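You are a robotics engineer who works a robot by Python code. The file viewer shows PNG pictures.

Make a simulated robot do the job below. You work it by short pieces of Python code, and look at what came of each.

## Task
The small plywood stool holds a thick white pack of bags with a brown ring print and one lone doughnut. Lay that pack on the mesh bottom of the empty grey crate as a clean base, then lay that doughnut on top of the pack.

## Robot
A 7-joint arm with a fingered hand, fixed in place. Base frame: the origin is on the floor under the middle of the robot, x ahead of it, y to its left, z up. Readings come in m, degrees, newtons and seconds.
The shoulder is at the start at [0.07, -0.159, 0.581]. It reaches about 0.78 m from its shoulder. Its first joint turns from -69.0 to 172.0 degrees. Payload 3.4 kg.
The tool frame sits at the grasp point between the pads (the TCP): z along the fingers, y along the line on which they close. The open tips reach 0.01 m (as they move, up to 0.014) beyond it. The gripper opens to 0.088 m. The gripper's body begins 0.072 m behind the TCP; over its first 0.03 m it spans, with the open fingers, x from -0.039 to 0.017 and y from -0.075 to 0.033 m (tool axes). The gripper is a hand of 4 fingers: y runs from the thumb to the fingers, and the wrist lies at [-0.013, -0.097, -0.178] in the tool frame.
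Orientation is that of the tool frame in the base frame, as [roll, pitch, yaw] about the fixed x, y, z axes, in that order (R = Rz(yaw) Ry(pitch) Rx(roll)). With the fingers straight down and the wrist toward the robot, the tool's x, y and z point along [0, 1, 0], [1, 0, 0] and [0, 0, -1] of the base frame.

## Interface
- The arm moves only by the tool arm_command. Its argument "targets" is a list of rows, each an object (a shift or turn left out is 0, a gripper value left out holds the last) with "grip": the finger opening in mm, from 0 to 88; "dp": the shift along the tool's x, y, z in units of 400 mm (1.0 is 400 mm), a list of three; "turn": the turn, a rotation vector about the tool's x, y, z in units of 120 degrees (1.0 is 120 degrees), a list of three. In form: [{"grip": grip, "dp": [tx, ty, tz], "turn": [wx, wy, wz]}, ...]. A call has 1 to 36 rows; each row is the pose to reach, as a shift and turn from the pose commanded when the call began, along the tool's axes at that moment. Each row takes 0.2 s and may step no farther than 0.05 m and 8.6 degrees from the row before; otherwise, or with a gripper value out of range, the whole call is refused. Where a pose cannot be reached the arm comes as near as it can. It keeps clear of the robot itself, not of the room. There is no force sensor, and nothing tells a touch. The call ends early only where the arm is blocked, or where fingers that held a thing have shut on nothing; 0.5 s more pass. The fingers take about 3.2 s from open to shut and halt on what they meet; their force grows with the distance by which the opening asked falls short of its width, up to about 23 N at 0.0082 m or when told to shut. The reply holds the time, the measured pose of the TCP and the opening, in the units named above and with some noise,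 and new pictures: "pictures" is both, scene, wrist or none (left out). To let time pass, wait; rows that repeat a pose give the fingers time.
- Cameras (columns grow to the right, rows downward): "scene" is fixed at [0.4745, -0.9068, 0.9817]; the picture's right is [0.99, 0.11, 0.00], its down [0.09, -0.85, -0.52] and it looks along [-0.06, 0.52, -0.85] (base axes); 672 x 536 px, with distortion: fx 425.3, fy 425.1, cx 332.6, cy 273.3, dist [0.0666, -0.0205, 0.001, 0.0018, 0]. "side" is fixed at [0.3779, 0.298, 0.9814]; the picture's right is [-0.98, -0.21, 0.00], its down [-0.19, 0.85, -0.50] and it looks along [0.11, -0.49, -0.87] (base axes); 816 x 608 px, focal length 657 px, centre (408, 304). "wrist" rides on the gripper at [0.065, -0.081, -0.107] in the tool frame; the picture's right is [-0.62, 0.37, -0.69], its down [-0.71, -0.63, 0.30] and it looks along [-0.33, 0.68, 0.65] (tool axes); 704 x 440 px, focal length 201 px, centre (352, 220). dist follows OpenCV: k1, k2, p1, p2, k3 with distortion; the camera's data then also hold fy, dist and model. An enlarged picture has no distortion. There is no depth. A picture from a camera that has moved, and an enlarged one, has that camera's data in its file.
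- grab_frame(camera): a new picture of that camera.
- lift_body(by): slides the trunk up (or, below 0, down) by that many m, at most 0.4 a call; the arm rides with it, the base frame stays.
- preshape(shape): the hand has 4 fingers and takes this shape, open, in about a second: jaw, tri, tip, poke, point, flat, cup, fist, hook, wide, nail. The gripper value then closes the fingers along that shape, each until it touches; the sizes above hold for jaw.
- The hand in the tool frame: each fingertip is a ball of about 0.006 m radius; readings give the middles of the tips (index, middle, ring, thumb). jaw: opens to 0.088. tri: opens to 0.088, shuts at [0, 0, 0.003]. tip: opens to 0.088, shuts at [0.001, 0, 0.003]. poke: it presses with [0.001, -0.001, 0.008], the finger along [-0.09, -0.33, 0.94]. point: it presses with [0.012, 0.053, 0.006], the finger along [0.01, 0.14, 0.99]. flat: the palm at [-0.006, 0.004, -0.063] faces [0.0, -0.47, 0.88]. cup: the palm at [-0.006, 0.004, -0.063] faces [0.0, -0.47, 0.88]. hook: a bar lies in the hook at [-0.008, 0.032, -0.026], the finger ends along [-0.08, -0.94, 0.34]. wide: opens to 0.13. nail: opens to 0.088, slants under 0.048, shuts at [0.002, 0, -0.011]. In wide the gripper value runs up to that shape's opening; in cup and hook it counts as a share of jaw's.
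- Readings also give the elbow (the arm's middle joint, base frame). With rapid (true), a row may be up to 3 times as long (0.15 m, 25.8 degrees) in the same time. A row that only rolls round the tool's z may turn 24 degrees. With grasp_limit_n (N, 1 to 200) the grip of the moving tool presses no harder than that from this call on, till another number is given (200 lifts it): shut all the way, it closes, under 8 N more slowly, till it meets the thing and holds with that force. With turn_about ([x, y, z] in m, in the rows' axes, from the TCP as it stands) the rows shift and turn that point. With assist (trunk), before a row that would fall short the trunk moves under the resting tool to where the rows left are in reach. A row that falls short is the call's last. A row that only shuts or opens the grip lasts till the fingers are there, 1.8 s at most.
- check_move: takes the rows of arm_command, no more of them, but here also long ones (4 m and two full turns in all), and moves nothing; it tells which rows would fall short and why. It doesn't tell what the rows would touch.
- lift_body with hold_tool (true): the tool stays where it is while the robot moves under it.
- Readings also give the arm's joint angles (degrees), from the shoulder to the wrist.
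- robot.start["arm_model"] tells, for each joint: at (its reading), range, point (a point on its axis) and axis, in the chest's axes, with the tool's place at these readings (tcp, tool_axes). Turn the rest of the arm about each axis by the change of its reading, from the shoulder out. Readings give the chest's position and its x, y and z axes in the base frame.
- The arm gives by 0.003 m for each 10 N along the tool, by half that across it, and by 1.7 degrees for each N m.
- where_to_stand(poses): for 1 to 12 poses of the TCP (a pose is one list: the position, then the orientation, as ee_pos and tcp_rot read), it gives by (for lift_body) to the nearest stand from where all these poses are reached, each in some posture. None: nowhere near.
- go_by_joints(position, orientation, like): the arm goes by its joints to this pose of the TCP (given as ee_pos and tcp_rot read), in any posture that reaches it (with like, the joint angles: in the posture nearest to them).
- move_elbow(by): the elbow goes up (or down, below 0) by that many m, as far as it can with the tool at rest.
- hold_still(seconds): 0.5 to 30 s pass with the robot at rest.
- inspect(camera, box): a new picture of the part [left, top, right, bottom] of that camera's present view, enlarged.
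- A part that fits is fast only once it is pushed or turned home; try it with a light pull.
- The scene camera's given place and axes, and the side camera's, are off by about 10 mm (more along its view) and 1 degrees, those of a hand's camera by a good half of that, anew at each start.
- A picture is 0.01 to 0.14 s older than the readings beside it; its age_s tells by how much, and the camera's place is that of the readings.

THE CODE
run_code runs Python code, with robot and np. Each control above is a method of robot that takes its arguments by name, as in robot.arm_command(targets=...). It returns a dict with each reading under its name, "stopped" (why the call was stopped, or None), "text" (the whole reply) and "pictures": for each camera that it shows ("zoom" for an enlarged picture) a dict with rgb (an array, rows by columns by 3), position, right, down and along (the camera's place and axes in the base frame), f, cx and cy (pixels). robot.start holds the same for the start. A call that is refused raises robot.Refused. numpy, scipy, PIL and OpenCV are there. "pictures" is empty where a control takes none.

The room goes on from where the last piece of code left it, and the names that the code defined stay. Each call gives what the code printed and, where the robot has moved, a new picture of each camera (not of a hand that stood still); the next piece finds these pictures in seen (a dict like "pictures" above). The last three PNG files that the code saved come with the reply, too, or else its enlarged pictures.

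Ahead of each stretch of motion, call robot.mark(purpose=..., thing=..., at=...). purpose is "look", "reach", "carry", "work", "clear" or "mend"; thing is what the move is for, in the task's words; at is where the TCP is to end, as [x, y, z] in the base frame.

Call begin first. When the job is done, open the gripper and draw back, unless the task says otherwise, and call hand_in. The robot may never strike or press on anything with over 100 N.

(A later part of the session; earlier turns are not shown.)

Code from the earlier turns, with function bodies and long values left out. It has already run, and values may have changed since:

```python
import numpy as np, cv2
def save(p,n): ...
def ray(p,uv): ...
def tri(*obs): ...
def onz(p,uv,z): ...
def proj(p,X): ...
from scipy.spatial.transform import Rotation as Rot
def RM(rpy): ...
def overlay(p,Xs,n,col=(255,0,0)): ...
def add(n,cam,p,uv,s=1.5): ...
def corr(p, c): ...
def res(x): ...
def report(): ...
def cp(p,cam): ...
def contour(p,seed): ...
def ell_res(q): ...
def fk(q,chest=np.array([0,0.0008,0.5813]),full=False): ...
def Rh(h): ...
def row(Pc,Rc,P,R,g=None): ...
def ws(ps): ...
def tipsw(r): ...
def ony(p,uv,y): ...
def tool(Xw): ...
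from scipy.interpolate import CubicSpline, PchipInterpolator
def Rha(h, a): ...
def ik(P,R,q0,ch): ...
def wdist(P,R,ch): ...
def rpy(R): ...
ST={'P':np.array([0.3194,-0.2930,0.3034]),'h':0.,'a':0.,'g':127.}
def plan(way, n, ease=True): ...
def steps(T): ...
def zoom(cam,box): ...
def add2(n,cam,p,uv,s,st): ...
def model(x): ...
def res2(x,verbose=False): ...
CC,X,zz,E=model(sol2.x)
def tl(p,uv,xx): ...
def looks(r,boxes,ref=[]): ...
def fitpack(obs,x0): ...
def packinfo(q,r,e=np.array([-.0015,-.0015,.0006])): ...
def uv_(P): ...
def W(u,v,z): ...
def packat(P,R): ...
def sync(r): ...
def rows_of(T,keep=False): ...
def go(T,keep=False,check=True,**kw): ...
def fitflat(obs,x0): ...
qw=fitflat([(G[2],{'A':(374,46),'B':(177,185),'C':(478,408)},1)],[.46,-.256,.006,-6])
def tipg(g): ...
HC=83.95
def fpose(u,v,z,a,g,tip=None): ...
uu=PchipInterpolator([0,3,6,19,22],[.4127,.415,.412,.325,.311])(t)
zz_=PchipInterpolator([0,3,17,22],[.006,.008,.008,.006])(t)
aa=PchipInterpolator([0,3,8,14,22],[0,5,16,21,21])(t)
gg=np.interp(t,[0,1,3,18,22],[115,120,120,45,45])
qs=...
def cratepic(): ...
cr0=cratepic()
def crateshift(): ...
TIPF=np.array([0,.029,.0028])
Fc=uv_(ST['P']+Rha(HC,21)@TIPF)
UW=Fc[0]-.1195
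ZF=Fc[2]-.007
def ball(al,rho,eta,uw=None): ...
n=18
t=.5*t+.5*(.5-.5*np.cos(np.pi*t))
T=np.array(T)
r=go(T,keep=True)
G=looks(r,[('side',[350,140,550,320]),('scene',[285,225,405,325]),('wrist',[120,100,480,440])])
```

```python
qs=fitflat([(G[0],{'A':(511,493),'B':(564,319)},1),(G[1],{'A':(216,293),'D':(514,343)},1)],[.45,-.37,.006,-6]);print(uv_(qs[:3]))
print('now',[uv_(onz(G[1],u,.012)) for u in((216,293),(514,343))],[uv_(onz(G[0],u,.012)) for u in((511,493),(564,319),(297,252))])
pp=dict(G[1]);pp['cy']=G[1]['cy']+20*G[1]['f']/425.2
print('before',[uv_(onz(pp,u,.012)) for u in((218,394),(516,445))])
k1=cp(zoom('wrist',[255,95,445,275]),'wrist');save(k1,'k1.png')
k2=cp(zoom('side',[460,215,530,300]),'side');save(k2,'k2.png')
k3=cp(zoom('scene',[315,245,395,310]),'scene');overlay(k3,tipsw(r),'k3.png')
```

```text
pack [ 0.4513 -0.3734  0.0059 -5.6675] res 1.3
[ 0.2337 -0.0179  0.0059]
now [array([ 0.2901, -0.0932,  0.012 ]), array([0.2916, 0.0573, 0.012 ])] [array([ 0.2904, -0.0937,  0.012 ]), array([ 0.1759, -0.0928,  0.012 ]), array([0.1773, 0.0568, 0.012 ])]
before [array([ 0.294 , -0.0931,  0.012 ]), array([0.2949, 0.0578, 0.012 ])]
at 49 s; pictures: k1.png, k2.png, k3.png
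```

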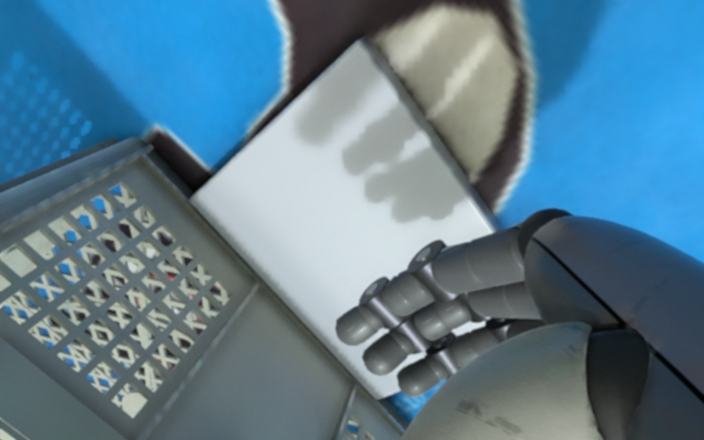

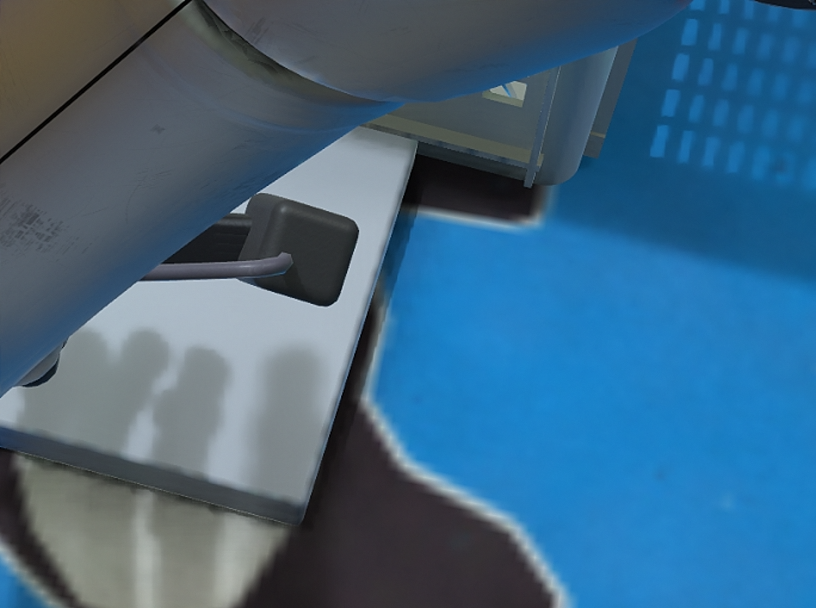

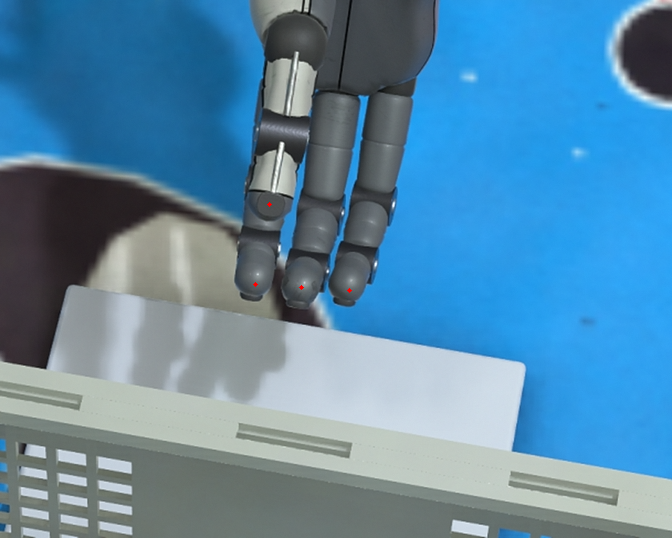

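```python
def fp(u,v,z,h,a,g,tip): return np.r_[W(u,v,z)-Rha(h,a)@tip,h,a,g]
IX=np.array([.0047,0,0])
n=13;t=np.arange(1,n+1)/n;t=.4*t+.6*(.5-.5*np.cos(np.pi*t))
uu=PchipInterpolator([0,.5,.85,1],[.2586,.297,.304,.301])(t)
zz_=PchipInterpolator([0,.5,1],[.0866,.047,.0045])(t)
gg=np.interp(np.arange(1,n+1),[0,9],[45,85])
T=np.array([fp(u,-.0267+.002*k,z,HC+8*k,82-50*k,g,tipg(g)+IX) for u,z,k,g in zip(uu,zz_,t,gg)])
robot.mark(purpose='mend',thing='white pack of bags',at=list(map(float,T[-1,:3])))
r=go(T)
G=looks(r,[('side',[380,180,520,320]),('scene',[305,235,395,310]),('wrist',[200,120,440,340])])
print([uv_(t) for t in tipsw(r)]);crateshift()
```

```text
max step (np.float64(0.009956755911968752), np.float64(5.220123397308232))
clock: 51.8
ee_pos: [0.4587, -0.3439, 0.0338]
tcp_rot: [-148.3, 0.1, -178.0]
grip_width: 0.0809
shape: wide
fingertips: [[0.006, 0.0482, 0.003], [-0.0088, 0.0476, 0.003], [-0.023, 0.0488, 0.0004], [-0.0002, -0.049, 0.002]]
joint angles: [116.3, 45.4, 16.1, 85.4, -48.2, -41.2, -85.9]
elbow: [0.2664, -0.3529, 0.4442]
joints allow a turn about the tool's z of: [360.0, -120.0]
trunk travel left (down, up): [-0.002, 0.838]
chest position: [0.0009, -0.0008, 0.3801]
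chest axes: [[1.0, 0.0001, -0.0003], [-0.0001, 1.0, 0.0013], [0.0003, -0.0013, 1.0]]
[[ 0.4514 -0.3047  0.0059]
 [ 0.4662 -0.3047  0.0063]
 [ 0.4803 -0.3018  0.0079]
 [ 0.4603 -0.3866  0.0578]]
[array([ 0.3019, -0.0251,  0.0059]), array([ 0.3035, -0.0104,  0.0063]), array([0.3079, 0.0033, 0.0079]), array([ 0.2214, -0.0075,  0.0578])]
crate shift (u,v) [array([-0.009 ,  0.0012]), array([-0.0095,  0.0009])]
at 52 s; pictures: scene, wrist, side, g1.png, g2.png, g3.png
```

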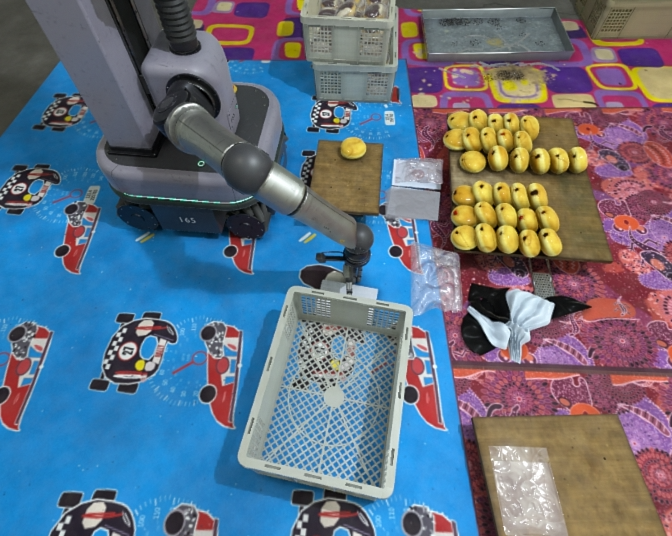

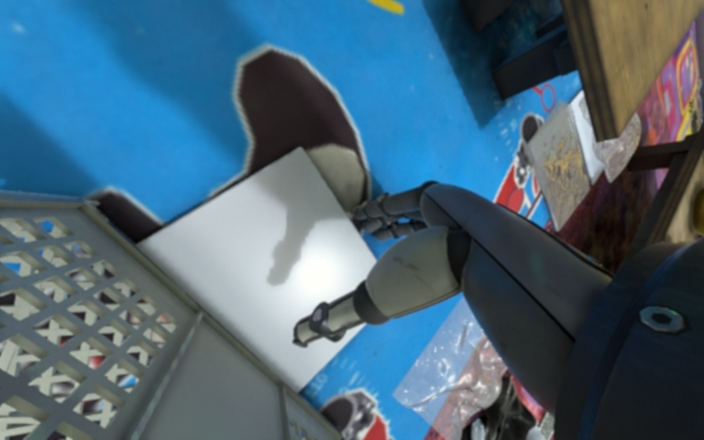

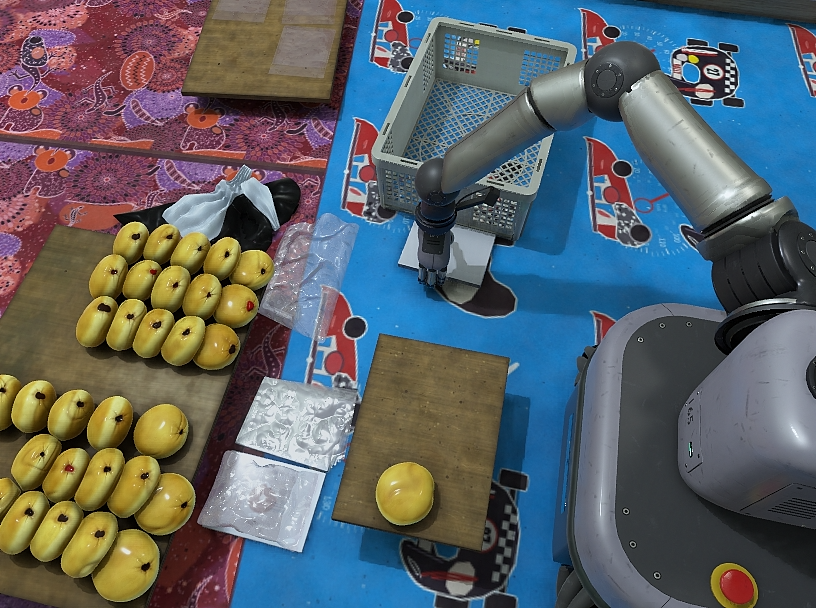

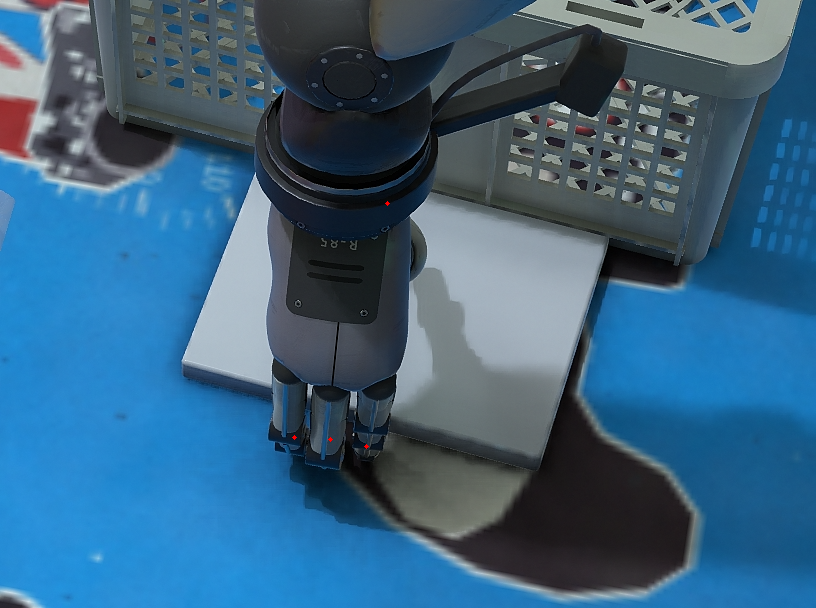

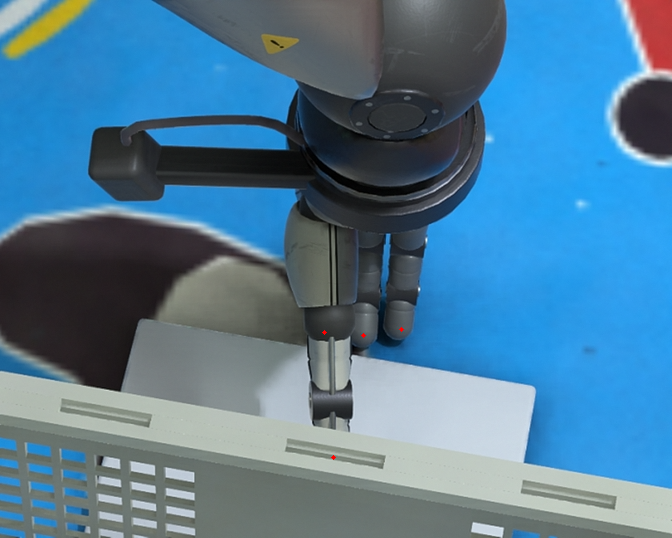

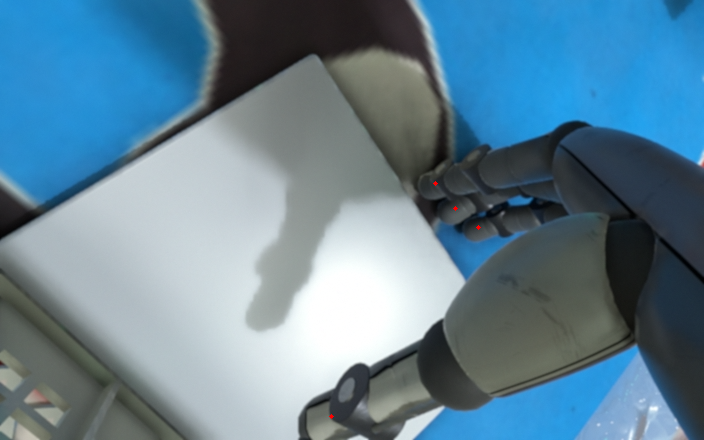

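```python
TIPI=np.array([.005,.0482,.0035]);H2=HC+8
Fc=uv_(ST['P']+Rha(H2,32)@TIPI);print(Fc)
T=[fp(Fc[0]-d,Fc[1],Fc[2]-dz,H2,32,85,TIPI) for d,dz in((.003,.0003),(.007,.0008),(.010,.001))]
UW=Fc[0]-.010-.1195;ZF=Fc[2]-.001-.0055
n=10;t=np.arange(1,n+1)/n;t=.6*t+.4*(.5-.5*np.cos(np.pi*t))
for k in t:
    al=20*k;psi=53*k;rel=np.radians(al+psi);gam=max(0,rel-1)
    eta=(.0055-.0055*rel) if gam==0 else -.0045*np.sin(gam)
    u,z=ball(al,.115+.0045*np.cos(gam)-.0035*k,eta)
    T.append(fp(u,Fc[1],z,H2,32+psi,85,TIPI))
T=np.array(T)
robot.mark(purpose='mend',thing='white pack of bags',at=list(map(float,T[-1,:3])))
r=go(T,keep=True)
G=looks(r,[('side',[380,180,520,320]),('scene',[305,235,395,310]),('wrist',[200,100,440,320])])
print([uv_(t) for t in tipsw(r)]);crateshift()
```

```text
[ 0.3002 -0.0249  0.0039]
max step (np.float64(0.007898692985941569), np.float64(6.455580140374451))
clock: 55.0
ee_pos: [0.4548, -0.3228, 0.0844]
tcp_rot: [-95.0, -0.1, -178.0]
grip_width: 0.0869
shape: wide
fingertips: [[0.0047, 0.0465, 0.0028], [-0.0097, 0.0485, 0.004], [-0.023, 0.0488, 0.0004], [-0.0002, -0.049, 0.002]]
joint angles: [112.7, -8.3, -6.7, 93.8, -64.7, -43.5, -29.1]
elbow: [0.3366, -0.1227, 0.4592]
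joints allow a turn about the tool's z of: [20.0, -110.0]
trunk travel left (down, up): [-0.002, 0.838]
chest position: [0.0011, -0.0006, 0.38]
chest axes: [[1.0, 0.0, -0.0009], [0.0, 1.0, 0.0008], [0.0009, -0.0008, 1.0]]
[[ 0.45   -0.3217  0.0378]
 [ 0.4644 -0.3222  0.0357]
 [ 0.4776 -0.3181  0.0357]
 [ 0.4553 -0.329   0.133 ]]
[array([ 0.2849, -0.0247,  0.0378]), array([ 0.2859, -0.0103,  0.0357]), array([0.2913, 0.0024, 0.0357]), array([ 0.2781, -0.0186,  0.133 ])]
crate shift (u,v) [array([-0.0114,  0.0012]), array([-0.0127,  0.0018])]
at 55 s; pictures: scene, wrist, side, g1.png, g2.png, g3.png
```

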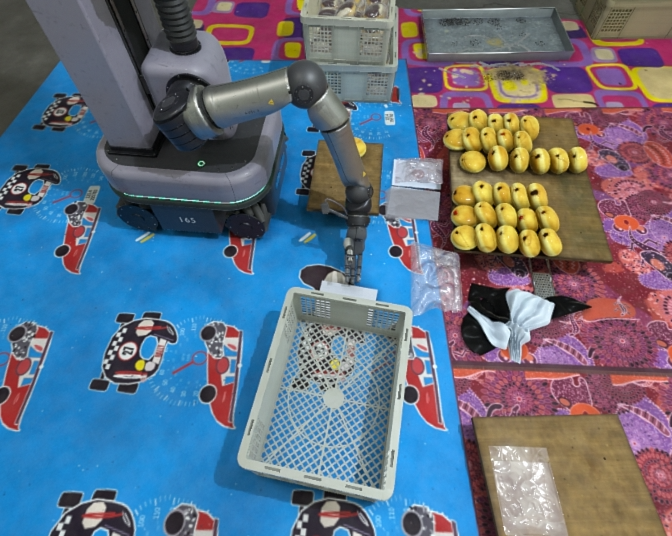

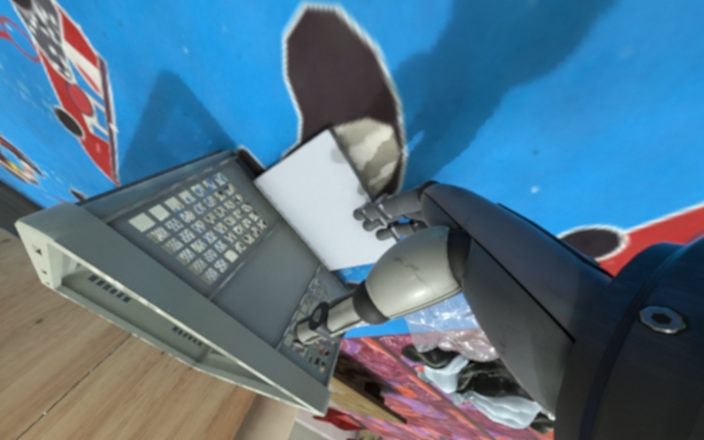

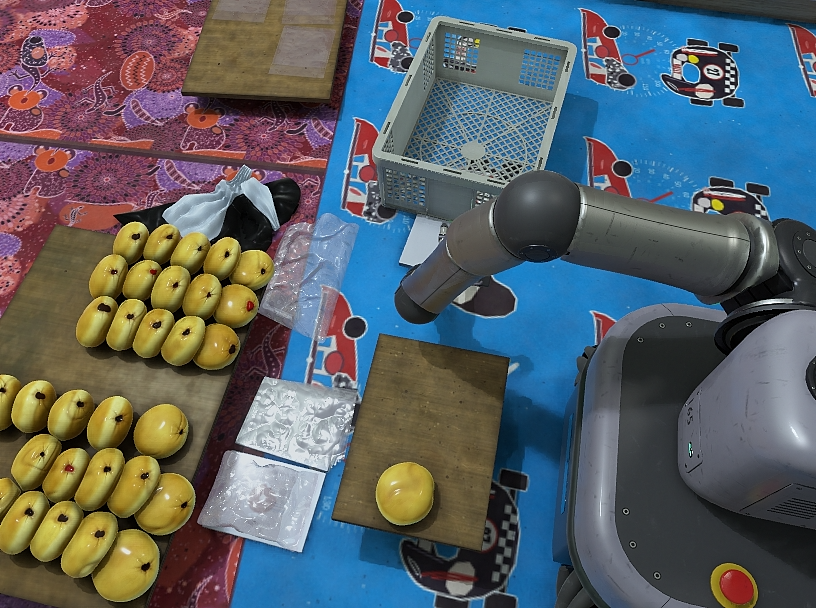

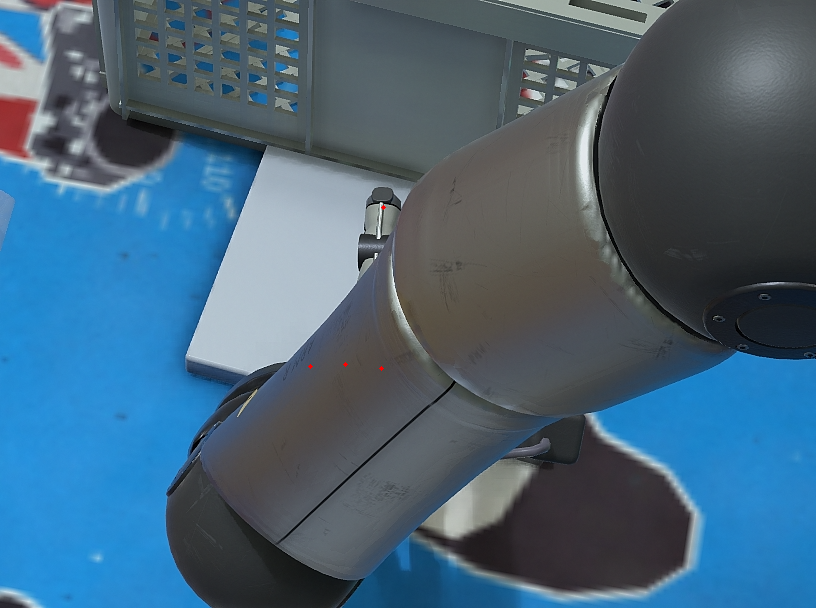

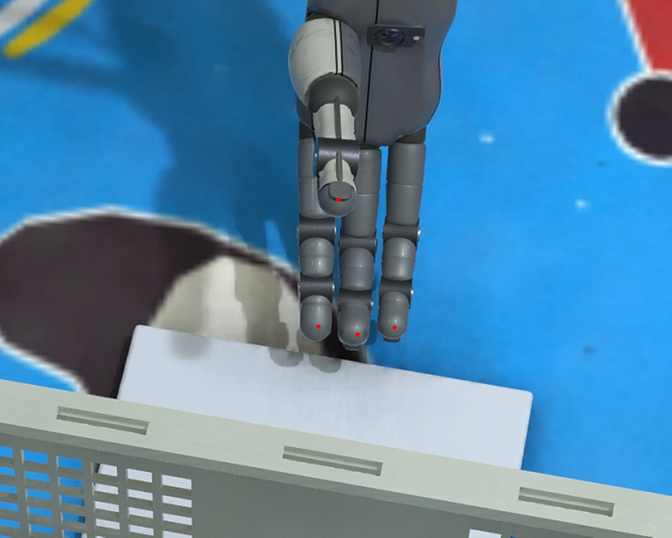

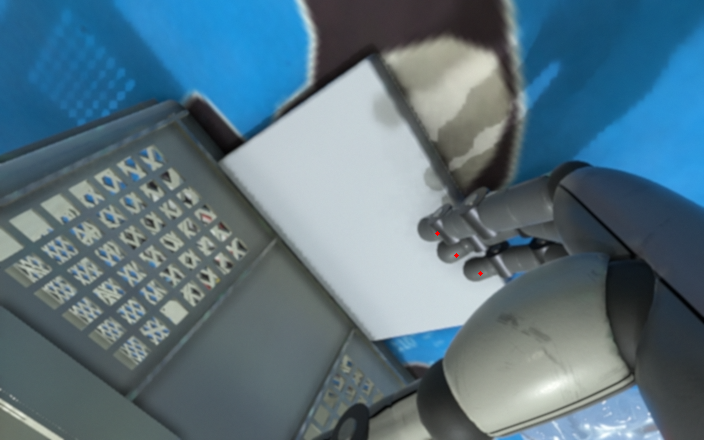

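```python
H2=HC+4
Fn=uv_(ST['P']+Rha(ST['h'],ST['a'])@TIPI);print(Fn)
U0=.2902+.0013-.0028   # commanded ball u when pressing with the crate where it is now
n=9;t=np.arange(1,n+1)/n;t=.5*t+.5*(.5-.5*np.cos(np.pi*t))
uu=PchipInterpolator([0,.6,1],[Fn[0],U0+.011,U0+.009])(t)
zz_=PchipInterpolator([0,.5,1],[Fn[2],.023,.004])(t)
T=[fp(u,-.0249,z,HC+8-4*k,85-55*k,85,TIPI) for u,z,k in zip(uu,zz_,t)]
T+=[fp(U0+d,-.0249,z,H2,30,85,TIPI) for d,z in((.006,.003),(.003,.0027),(.0,.0027),(-.0015,.0027))]
UW=U0-.0015-.1195;ZF=.0027-.005
for k in(.12,.3,.53,.77,1):
    al=8*k;psi=4*k;u,z=ball(al,.1195-.0035*k**.7,.005-.0053*np.radians(al+psi))
    T.append(fp(u,-.0249,z,H2,30+psi,85,TIPI))
T=np.array(T)
robot.mark(purpose='mend',thing='white pack of bags',at=list(map(float,T[-1,:3])))
r=go(T,keep=True)
G=looks(r,[('side',[380,180,520,320]),('scene',[305,235,395,310]),('wrist',[200,120,440,340])])
print([uv_(t) for t in tipsw(r)]);crateshift()
```

```text
[ 0.2839 -0.0249  0.0359]
max step (np.float64(0.010008285807302349), np.float64(7.851562895221704))
clock: 59.2
ee_pos: [0.4535, -0.3618, 0.0476]
tcp_rot: [-145.9, -0.3, 177.8]
grip_width: 0.0863
shape: wide
fingertips: [[0.0047, 0.0465, 0.0028], [-0.0086, 0.0474, 0.0034], [-0.023, 0.0488, 0.0004], [-0.0002, -0.049, 0.002]]
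joint angles: [120.1, 44.8, 12.0, 86.3, -48.2, -41.3, -82.2]
elbow: [0.2595, -0.3524, 0.457]
joints allow a turn about the tool's z of: [360.0, -130.0]
trunk travel left (down, up): [-0.002, 0.838]
chest position: [0.001, -0.0009, 0.38]
chest axes: [[1.0, -0.0001, -0.0006], [0.0001, 1.0, 0.0016], [0.0006, -0.0016, 1.0]]
[[ 0.4501 -0.3247  0.0192]
 [ 0.4634 -0.3248  0.0182]
 [ 0.4779 -0.3225  0.0198]
 [ 0.4522 -0.4035  0.0734]]
[array([ 0.2819, -0.0243,  0.0192]), array([ 0.2832, -0.0111,  0.0182]), array([0.287 , 0.0031, 0.0198]), array([ 0.2038, -0.0138,  0.0734])]
crate shift (u,v) [array([-0.0176,  0.0019]), array([-0.0188,  0.0022])]
at 59 s; pictures: scene, wrist, side, g1.png, g2.png, g3.png
```

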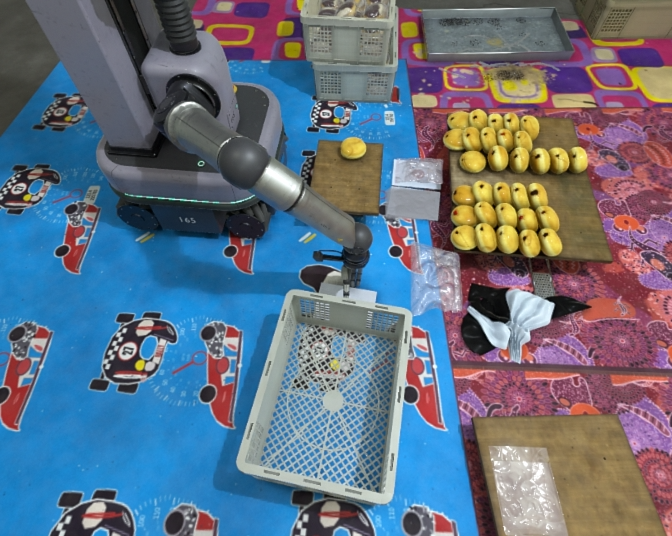

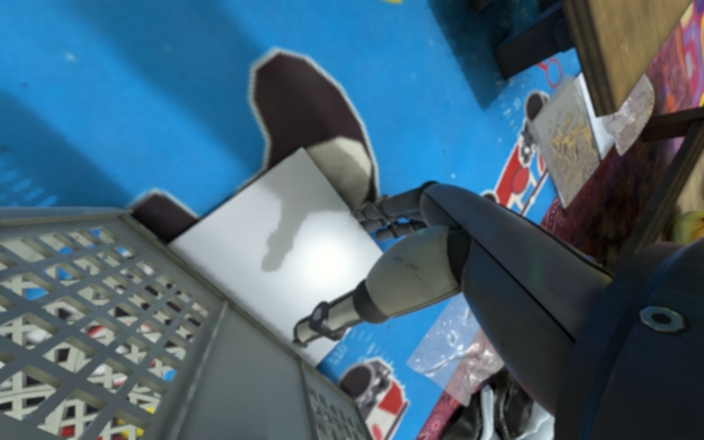

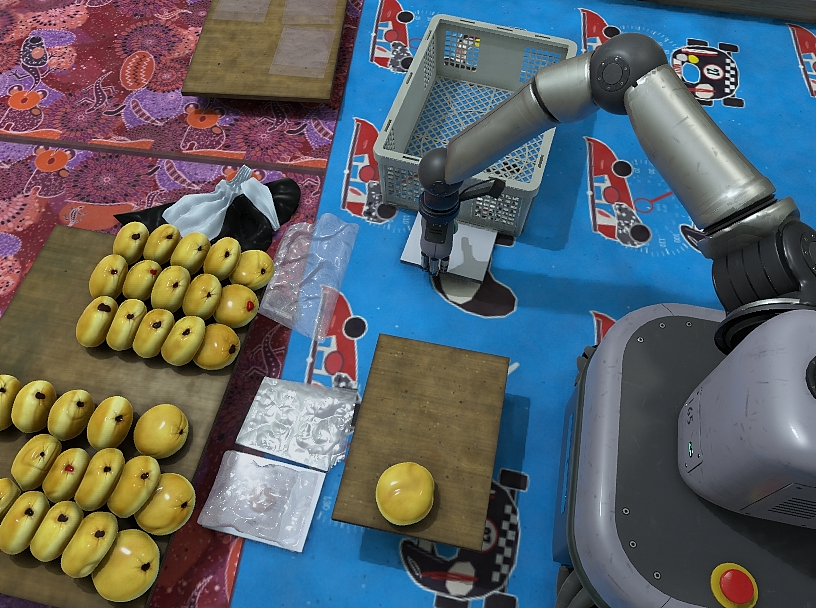

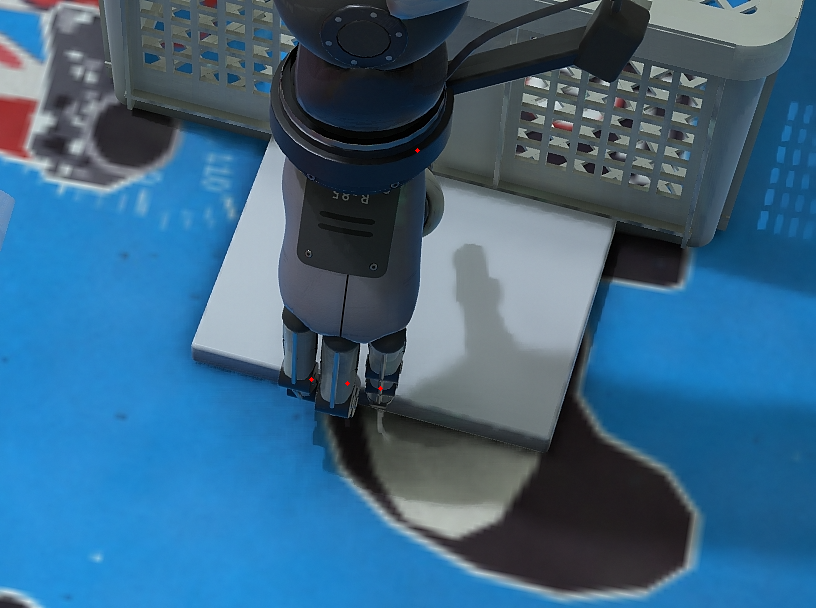

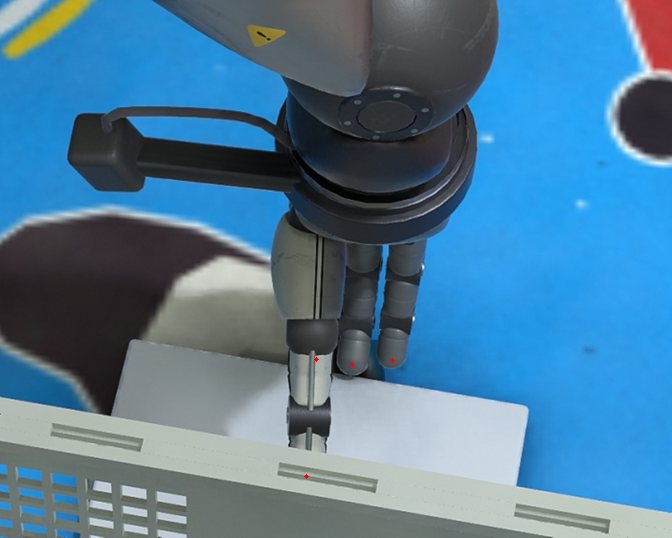

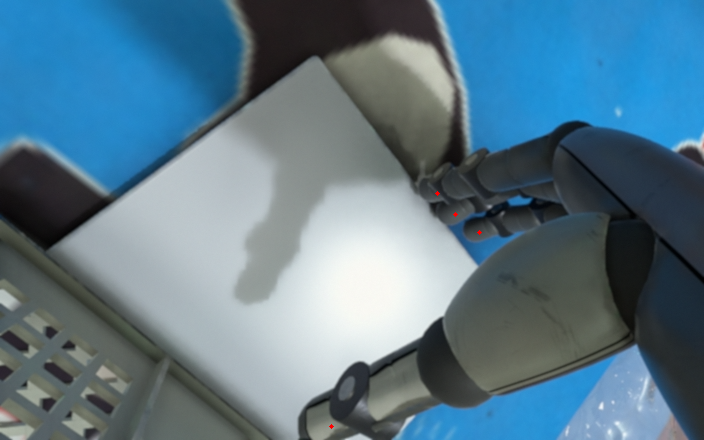

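```python
qs=fitpack([(G[0],{'A':(549,441),'B':(615,221),'D':(192,346)},1),(G[1],{'A':(129,339),'D':(529,405)},1),(G[2],{'A':(317,56)},1)],[.45,-.38,.006,0,0,-6]);print(uv_(qs[:3]));packinfo(qs,r,np.zeros(3))
k1=cp(zoom('wrist',[320,180,410,260]),'wrist');save(k1,'k1.png')
k2=cp(zoom('wrist',[120,180,330,370]),'wrist');save(k2,'k2.png')
k3=cp(zoom('wrist',[420,0,620,140]),'wrist');save(k3,'k3.png')
```

```text
pack [ 0.4491 -0.3828  0.0053  0.9355 -0.5061 -5.2461] res 6.9
[ 0.224  -0.0191  0.0053]
tips in pack [[-0.0042  0.0581  0.0131]
 [ 0.009   0.0592  0.0119]
 [ 0.0233  0.0629  0.0133]
 [ 0.0056 -0.0192  0.0684]]
bottom corners {'a': array([ 0.3797, -0.3189, -0.0005]), 'b': array([ 0.3693, -0.4328, -0.0023]), 'c': array([ 0.5186, -0.4465, -0.001 ]), 'd': array([ 0.5291, -0.3326,  0.0009])}
in tool [0.0034 0.0062 0.0469] [[-0.9985 -0.0529  0.0149]
 [-0.0519  0.8175 -0.5736]
 [ 0.0181 -0.5735 -0.819 ]]
at 59 s; pictures: k1.png, k2.png, k3.png
```

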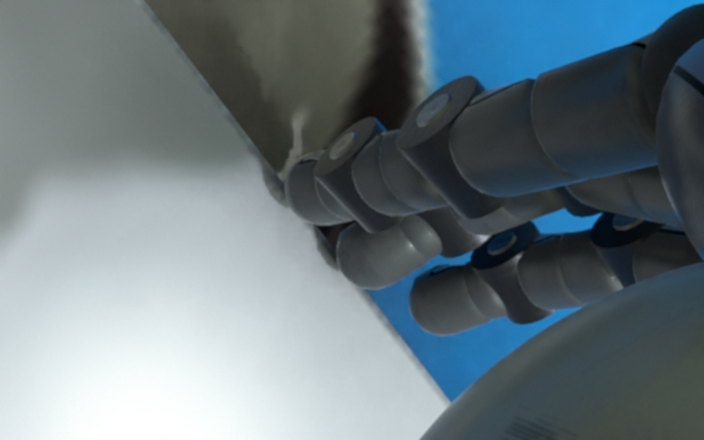

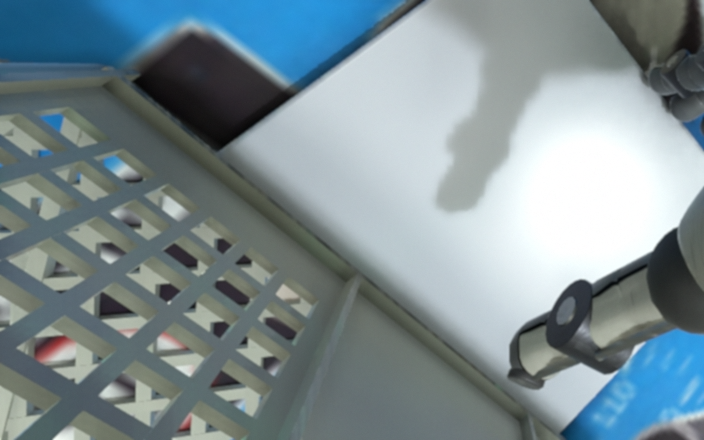

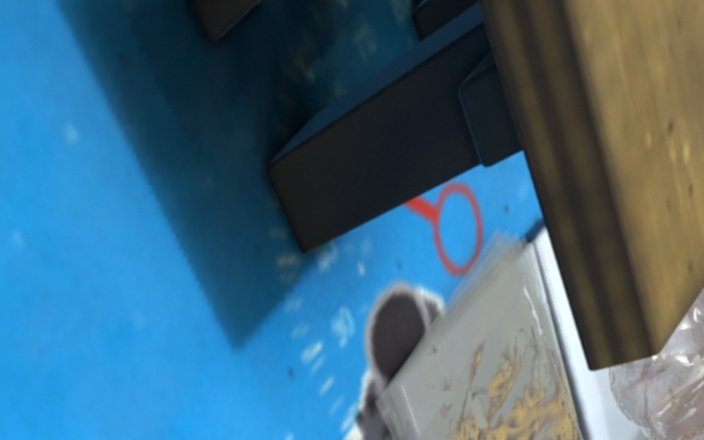

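```python
def Rf(h,a,ro=0): return Rot.from_euler('z',h,degrees=True).as_matrix()@Rot.from_euler('x',ro,degrees=True).as_matrix()@Rot.from_euler('y',a,degrees=True).as_matrix()@Rh(0)
ST['ro']=0.
def Rk(k): return Rf(k[3],k[4],k[6] if len(k)>6 else 0)
def cur(): return np.r_[ST['P'],ST['h'],ST['a'],ST['g'],ST['ro']]
def rows_of(T,keep=False): return [row(ST['P'],Rk(cur()),k[:3],Rk(k),None if keep else k[5]) for k in T]
def sync(r):
    ST['P']=np.array(r['ee_pos']);h,ro,a=Rot.from_matrix(RM(r['tcp_rot'])@Rh(0).T).as_euler('ZXY',degrees=True);ST.update(h=h,a=a,ro=ro)
def steps(T):
    K=[cur()]+list(T);return max(np.linalg.norm(a[:3]-b[:3]) for a,b in zip(K,K[1:])).round(4),max(np.degrees(Rot.from_matrix(Rk(a).T@Rk(b)).magnitude()) for a,b in zip(K,K[1:])).round(1)
def go(T,keep=False,check=True,**kw):
    rows=rows_of(T,keep);print('max step',steps(T))
    if check:
        c=robot.check_move(targets=rows)['text']
        if 'would fall short: row' in c: print(c);raise RuntimeError('short')
    r=robot.arm_command(targets=rows,**kw)
    k=T[-1];ST.update(P=k[:3].copy(),h=k[3],a=k[4],g=k[5],ro=k[6] if len(k)>6 else 0);print(r['text'])
    if r['stopped']: sync(r)
    return r
def fq(u,v,z,h,a,g,ro,tip): return np.r_[W(u,v,z)-Rf(h,a,ro)@tip,h,a,g,ro]
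TIPI=np.array([.0047,.0465,.003])
Fn=uv_(ST['P']+Rk(cur())@TIPI);print(Fn)
T=np.array([fq(*p,TIPI) for p in [(.281,-.024,.021,86.5,34,85,-4),(.277,-.022,.023,84,33,85,-10),(.273,-.020,.021,81.5,32,85,-15),(.272,-.019,.017,80,31,85,-18),(.272,-.019,.0132,80,31,85,-18),(.275,-.019,.013,80,31,85,-18),(.281,-.019,.013,80,31,85,-18),(.288,-.019,.013,80,31,85,-18),(.292,-.019,.013,80,31,85,-18)]])
print([uv_(k[:3]+Rk(k)@np.array([.065,-.081,-.107])) for k in T[2:5]],uv_(T[4,:3]+Rk(T[4])@np.array([0,-.049,.002])))
robot.mark(purpose='mend',thing='white pack of bags',at=list(map(float,T[-1,:3])))
r=go(T,keep=True)
G=looks(r,[('side',[380,180,520,320]),('scene',[305,235,395,310]),('wrist',[200,120,440,340])])
print([uv_(t) for t in tipsw(r)]);crateshift()
```

```text
[ 0.2825 -0.0245  0.0191]
[array([ 0.2275, -0.1219,  0.1608]), array([ 0.2268, -0.1291,  0.1505]), array([ 0.2268, -0.1291,  0.1467])] [ 0.1916 -0.0356  0.0622]
max step (np.float64(0.007), np.float64(6.5))
clock: 61.6
ee_pos: [0.4464, -0.3527, 0.0392]
tcp_rot: [-148.8, 18.0, 170.0]
grip_width: 0.0874
shape: wide
fingertips: [[0.006, 0.0504, 0.0026], [-0.0087, 0.0482, 0.0034], [-0.023, 0.0488, 0.0004], [-0.0002, -0.049, 0.002]]
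joint angles: [129.5, 40.5, -5.0, 103.8, -60.2, -7.5, -60.3]
elbow: [0.2528, -0.341, 0.4894]
joints allow a turn about the tool's z of: [360.0, -180.0]
trunk travel left (down, up): [-0.002, 0.838]
chest position: [0.0008, -0.0009, 0.3785]
chest axes: [[1.0, 0.0001, -0.0005], [-0.0001, 1.0, 0.0015], [0.0005, -0.0015, 1.0]]
[[ 0.4567 -0.3121  0.0104]
 [ 0.4699 -0.3168  0.0154]
 [ 0.483  -0.317   0.0219]
 [ 0.4319 -0.3938  0.0618]]
[array([ 0.2951, -0.0191,  0.0104]), array([ 0.2919, -0.0054,  0.0154]), array([0.2931, 0.0076, 0.0219]), array([ 0.2113, -0.0351,  0.0618])]
crate shift (u,v) [array([-0.0176,  0.0019]), array([-0.0188,  0.0022])]
at 62 s; pictures: scene, wrist, side, g1.png, g2.png, g3.png
```

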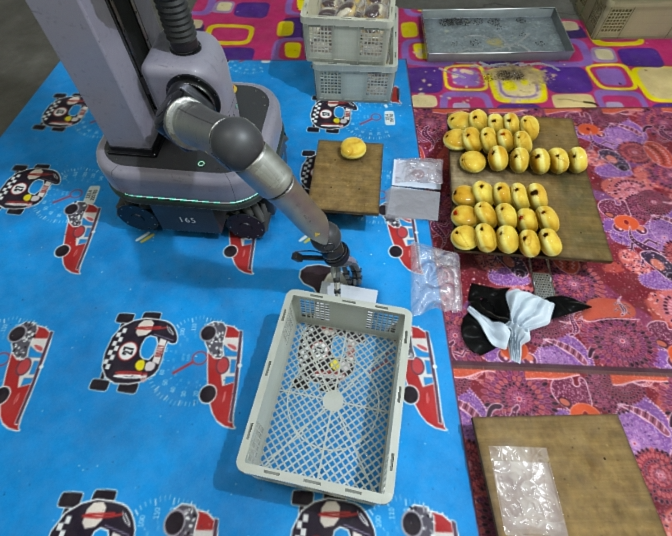

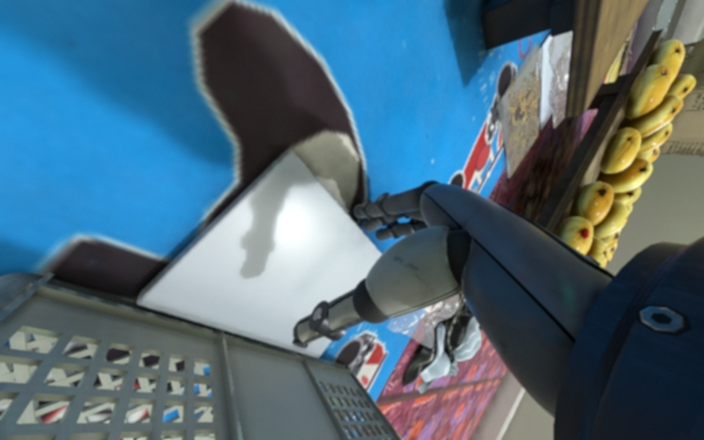

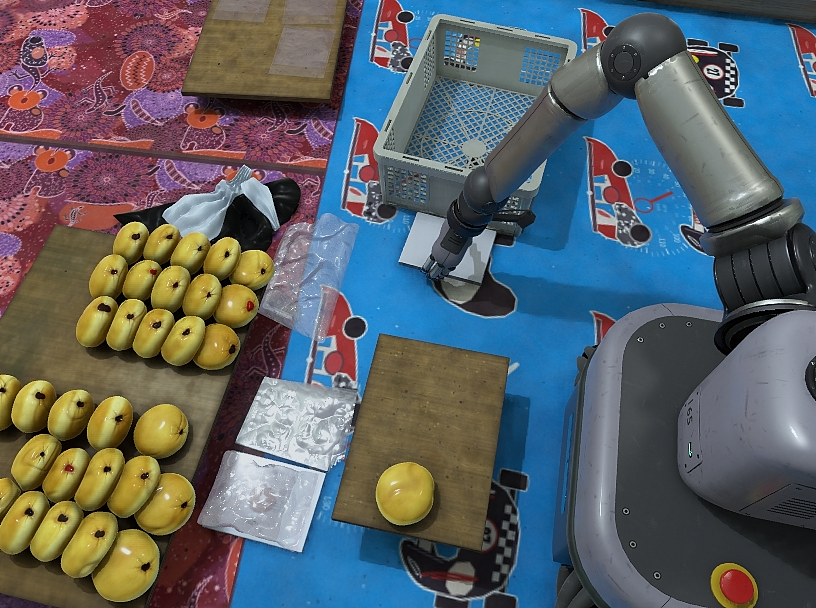

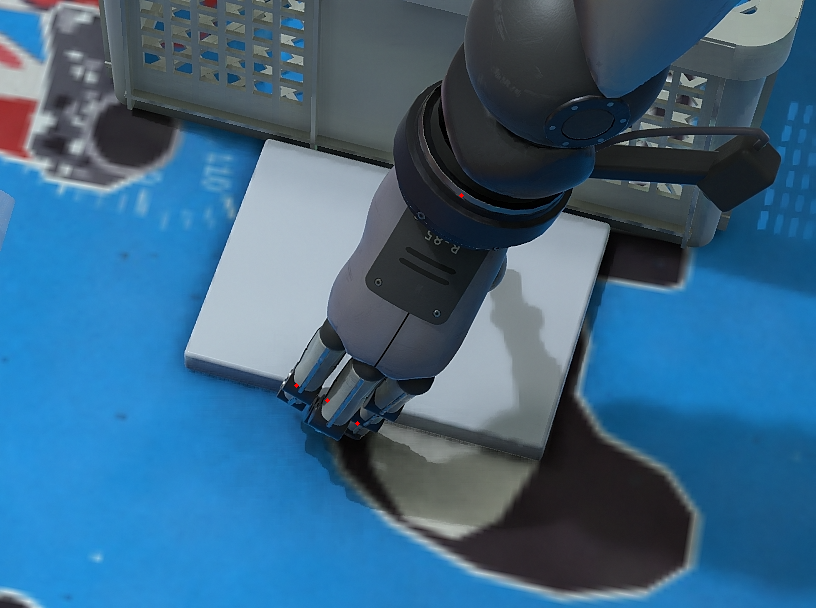

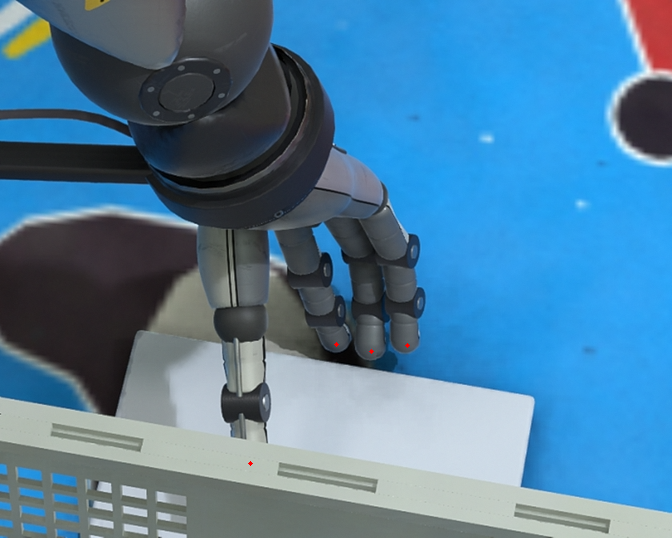

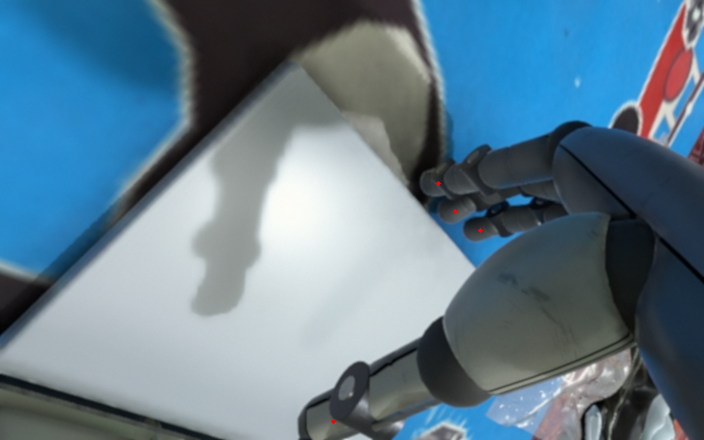

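```python
qs=fitflat([(G[0],{'A':(544,450),'B':(611,225),'C':(266,139),'D':(184,355)},1),(G[1],{'A':(135,330),'D':(536,396)},1)],[.45,-.38,.006,-6]);print(uv_(qs[:3]))
# planar quasi-static push, axes x=v, y=u (mm)
def simpush(path,x0,mup,muw,c=51.,wall=165.,edge=-122.,ds=.25):
    x=np.array(x0,float);out=[];path=np.array(path,float)
    cs=np.array([[-75,-57.5],[75,-57.5],[75,57.5],[-75,57.5]])
    def imp(p,n,pen,mu,vp):
        r_=p-x[:2];J=np.array([[1,0,-r_[1]],[0,1,r_[0]]]);Mi=np.diag([1,1,1/c**2]);K=J@Mi@J.T;t=np.array([-n[1],n[0]])
        f=np.linalg.solve(K,n*pen+t*(vp@t));fn,ft=f@n,f@t
        if fn<=0 or abs(ft)>mu*fn:
            d=n+np.sign(ft)*mu*t;f=d*pen/max(n@K@d,.2)
        x[:]+=Mi@J.T@f
    for a,b in zip(path,path[1:]):
        m=int(np.linalg.norm(b-a)/ds)+1
        for i in range(1,m+1):
            p=a+(b-a)*i/m;xo=x.copy()
            for it in range(6):
                R=np.array([[np.cos(x[2]),-np.sin(x[2])],[np.sin(x[2]),np.cos(x[2])]])
                mv=lambda q:(x-xo)[:2]+(x-xo)[2]*np.array([-(q-x[:2])[1],(q-x[:2])[0]])
                l=R.T@(p-x[:2]);q=np.clip(l,[-75,-57.5],[75,57.5]);d=np.linalg.norm(l-q)
                if 0<d<5: Q=x[:2]+R@q;imp(Q,R@(q-l)/d,5-d,mup,(b-a)/m-mv(Q))
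                for k in cs:
                    Q=x[:2]+R@k
                    if Q[1]<wall and Q[0]>edge: imp(Q,np.array([0,1.]),wall-Q[1],muw,-mv(Q))
                l2=R.T@(np.array([edge,wall-8])-x[:2]);q=np.clip(l2,[-75,-57.5],[75,57.5]);d=np.linalg.norm(l2-q)
                if 0<d<8: Q=x[:2]+R@q;imp(Q,R@(q-l2)/d,8-d,muw,-mv(Q))
        out.append(np.r_[x[:2],np.degrees(x[2]),l])
    return np.array(out)
c_=uv_(qs[:3])*1000;x0=[c_[1],c_[0],np.radians(qs[5]+6.05)]
for path in ([(70,270),(60,270),(30,282),(-5,302),(-45,318),(-85,322)],[(70,270),(60,270),(30,284),(-5,306),(-45,322),(-85,326)],[(70,270),(60,270),(30,280),(-5,297),(-45,310),(-85,314)]):
    print(path)
    for mup,muw in((.25,.25),(.5,.4),(1,.4),(1,1)):
        o=simpush(path,x0,mup,muw);print(mup,muw,[list(map(int,k.round())) for k in o[1:]])
```

```text
pack [ 0.4509 -0.3783  0.0063 -5.4072] res 2.5
[ 0.2287 -0.0178  0.0063]
[(70, 270), (60, 270), (30, 282), (-5, 302), (-45, 318), (-85, 322)]
0.25 0.25 [[-44, 232, 8, 80, 40], [-70, 241, 17, 80, 39], [-97, 246, 29, 80, 38], [-122, 242, 40, 80, 37]]
0.5 0.4 [[-44, 232, 8, 80, 40], [-70, 241, 17, 80, 39], [-97, 246, 29, 80, 38], [-122, 242, 40, 80, 37]]
1 0.4 [[-44, 232, 8, 80, 40], [-70, 241, 17, 80, 39], [-97, 246, 29, 80, 38], [-122, 242, 40, 80, 37]]
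1 1 [[-44, 233, 8, 80, 38], [-68, 249, 25, 80, 22], [-99, 259, 44, 80, 5], [-135, 257, 67, 80, -20]]
[(70, 270), (60, 270), (30, 284), (-5, 306), (-45, 322), (-85, 326)]
0.25 0.25 [[-43, 233, 9, 80, 40], [-68, 244, 19, 80, 38], [-95, 249, 31, 80, 37], [-121, 246, 41, 80, 37]]
0.5 0.4 [[-43, 233, 8, 80, 40], [-68, 243, 19, 80, 39], [-95, 249, 30, 80, 38], [-121, 245, 41, 80, 37]]
1 0.4 [[-43, 233, 8, 80, 40], [-68, 243, 19, 80, 39], [-95, 249, 30, 80, 38], [-121, 245, 41, 80, 37]]
1 1 [[-43, 234, 9, 80, 37], [-66, 250, 26, 80, 24], [-95, 259, 44, 80, 11], [-127, 258, 64, 80, -8]]
[(70, 270), (60, 270), (30, 280), (-5, 297), (-45, 310), (-85, 314)]
0.25 0.25 [[-45, 231, 7, 80, 40], [-72, 238, 15, 80, 39], [-100, 240, 26, 80, 38], [-126, 237, 38, 80, 36]]
0.5 0.4 [[-45, 231, 7, 80, 40], [-72, 238, 15, 80, 39], [-100, 240, 26, 80, 39], [-126, 236, 37, 80, 38]]
1 0.4 [[-45, 231, 7, 80, 40], [-72, 238, 15, 80, 39], [-100, 240, 26, 80, 39], [-126, 236, 37, 80, 38]]
1 1 [[-44, 232, 7, 80, 38], [-71, 247, 23, 80, 20], [-107, 259, 46, 80, -10], [-160, 249, 79, 77, -62]]
at 62 s; pictures: none, as the robot has not moved
```

```python
path=[(70,269),(62,269),(33,285),(0,308),(-35,324),(-55,329)]
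for mup,muw in((.2,.2),(.3,.3),(.5,.5),(1,1)):
    o=simpush(path,x0,mup,muw);print(mup,muw,[list(map(int,k.round())) for k in o[1:]])
TIPI=np.array([.005,.049,.003])
Fn=uv_(ST['P']+Rk(cur())@TIPI);print(Fn)
K=np.array([[*Fn,80,31,-18],[.300,.02,.011,75,31,-12],[.296,.064,.009,68,31,-7],[.283,.072,.008,66,30,-6],[.270,.069,.0075,65,30,-6],[.269,.062,.0072,65,29,-6],[.285,.033,.0072,63,25,-5],[.308,0,.0072,62,20,-4],[.324,-.035,.0072,61,15,-3],[.329,-.055,.0072,60,12,-3]])
tt=[0,3,6,8,10,11,14.5,18.5,22.5,25]
T=np.array([fq(k[0],k[1],k[2],k[3],k[4],85,k[5],TIPI) for k in PchipInterpolator(tt,K,axis=0)(np.arange(1,26))])
for nm,p in(('cam',[.065,-.081,-.107]),('thumb',[0,-.049,.002]),('wrist',[-.013,-.097,-.178])):
    A=np.array([uv_(k[:3]+Rk(k)@np.array(p)) for k in T]);print(nm,A[A[:,0].argmin()],A[:,2].min())
```

```text
0.2 0.2 [[-40, 234, 9, 80, 39], [-62, 245, 20, 80, 38], [-85, 253, 32, 80, 34], [-99, 257, 39, 80, 28]]
0.3 0.3 [[-40, 234, 9, 80, 39], [-62, 245, 20, 80, 38], [-85, 253, 32, 80, 34], [-99, 257, 40, 80, 27]]
0.5 0.5 [[-40, 234, 9, 80, 39], [-62, 245, 20, 80, 38], [-85, 254, 32, 80, 32], [-99, 258, 41, 80, 25]]
1 1 [[-39, 235, 10, 80, 36], [-61, 249, 26, 80, 27], [-83, 257, 40, 80, 19], [-97, 259, 49, 80, 14]]
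[ 0.2941 -0.0187  0.0117]
cam [ 0.2363 -0.0384  0.1583] 0.1385000999633335
thumb [0.1884 0.0342 0.0558] 0.028785908861651638
wrist [ 0.23   -0.0912  0.2153] 0.21525763555581445
at 62 s; pictures: none, as the robot has not moved
```

```python
robot.mark(purpose='mend',thing='white pack of bags',at=list(map(float,T[-1,:3])))
r=go(T,keep=True)
G=looks(r,[('side',[400,180,570,340]),('scene',[275,225,395,320]),('wrist',[100,100,480,440])])
print([uv_(t) for t in tipsw(r)]);crateshift()
```

```text
max step (np.float64(0.0159), np.float64(3.2))
clock: 67.1
ee_pos: [0.4051, -0.3184, 0.0231]
tcp_rot: [-168.0, 3.0, 149.9]
grip_width: 0.0863
shape: wide
fingertips: [[0.0046, 0.0473, 0.0031], [-0.0087, 0.0482, 0.0034], [-0.023, 0.0488, 0.0004], [-0.0002, -0.049, 0.002]]
joint angles: [127.2, 66.7, 9.4, 101.1, -49.1, -25.4, -67.4]
elbow: [0.1783, -0.4134, 0.4281]
joints allow a turn about the tool's z of: [360.0, -150.0]
trunk travel left (down, up): [-0.002, 0.838]
chest position: [-0.0003, -0.0011, 0.3807]
chest axes: [[1.0, 0.0, -0.0003], [0.0, 1.0, 0.0017], [0.0003, -0.0017, 1.0]]
[[ 0.4246 -0.277   0.01  ]
 [ 0.4365 -0.2829  0.0102]
 [ 0.4493 -0.289   0.0138]
 [ 0.3807 -0.3601  0.0313]]
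[array([ 0.3267, -0.0547,  0.01  ]), array([ 0.322 , -0.0422,  0.0102]), array([ 0.3174, -0.0288,  0.0138]), array([ 0.2394, -0.0896,  0.0313])]
crate shift (u,v) [array([-0.0176,  0.0019]), array([-0.0188,  0.0022])]
at 67 s; pictures: scene, wrist, side, g1.png, g2.png, g3.png
```

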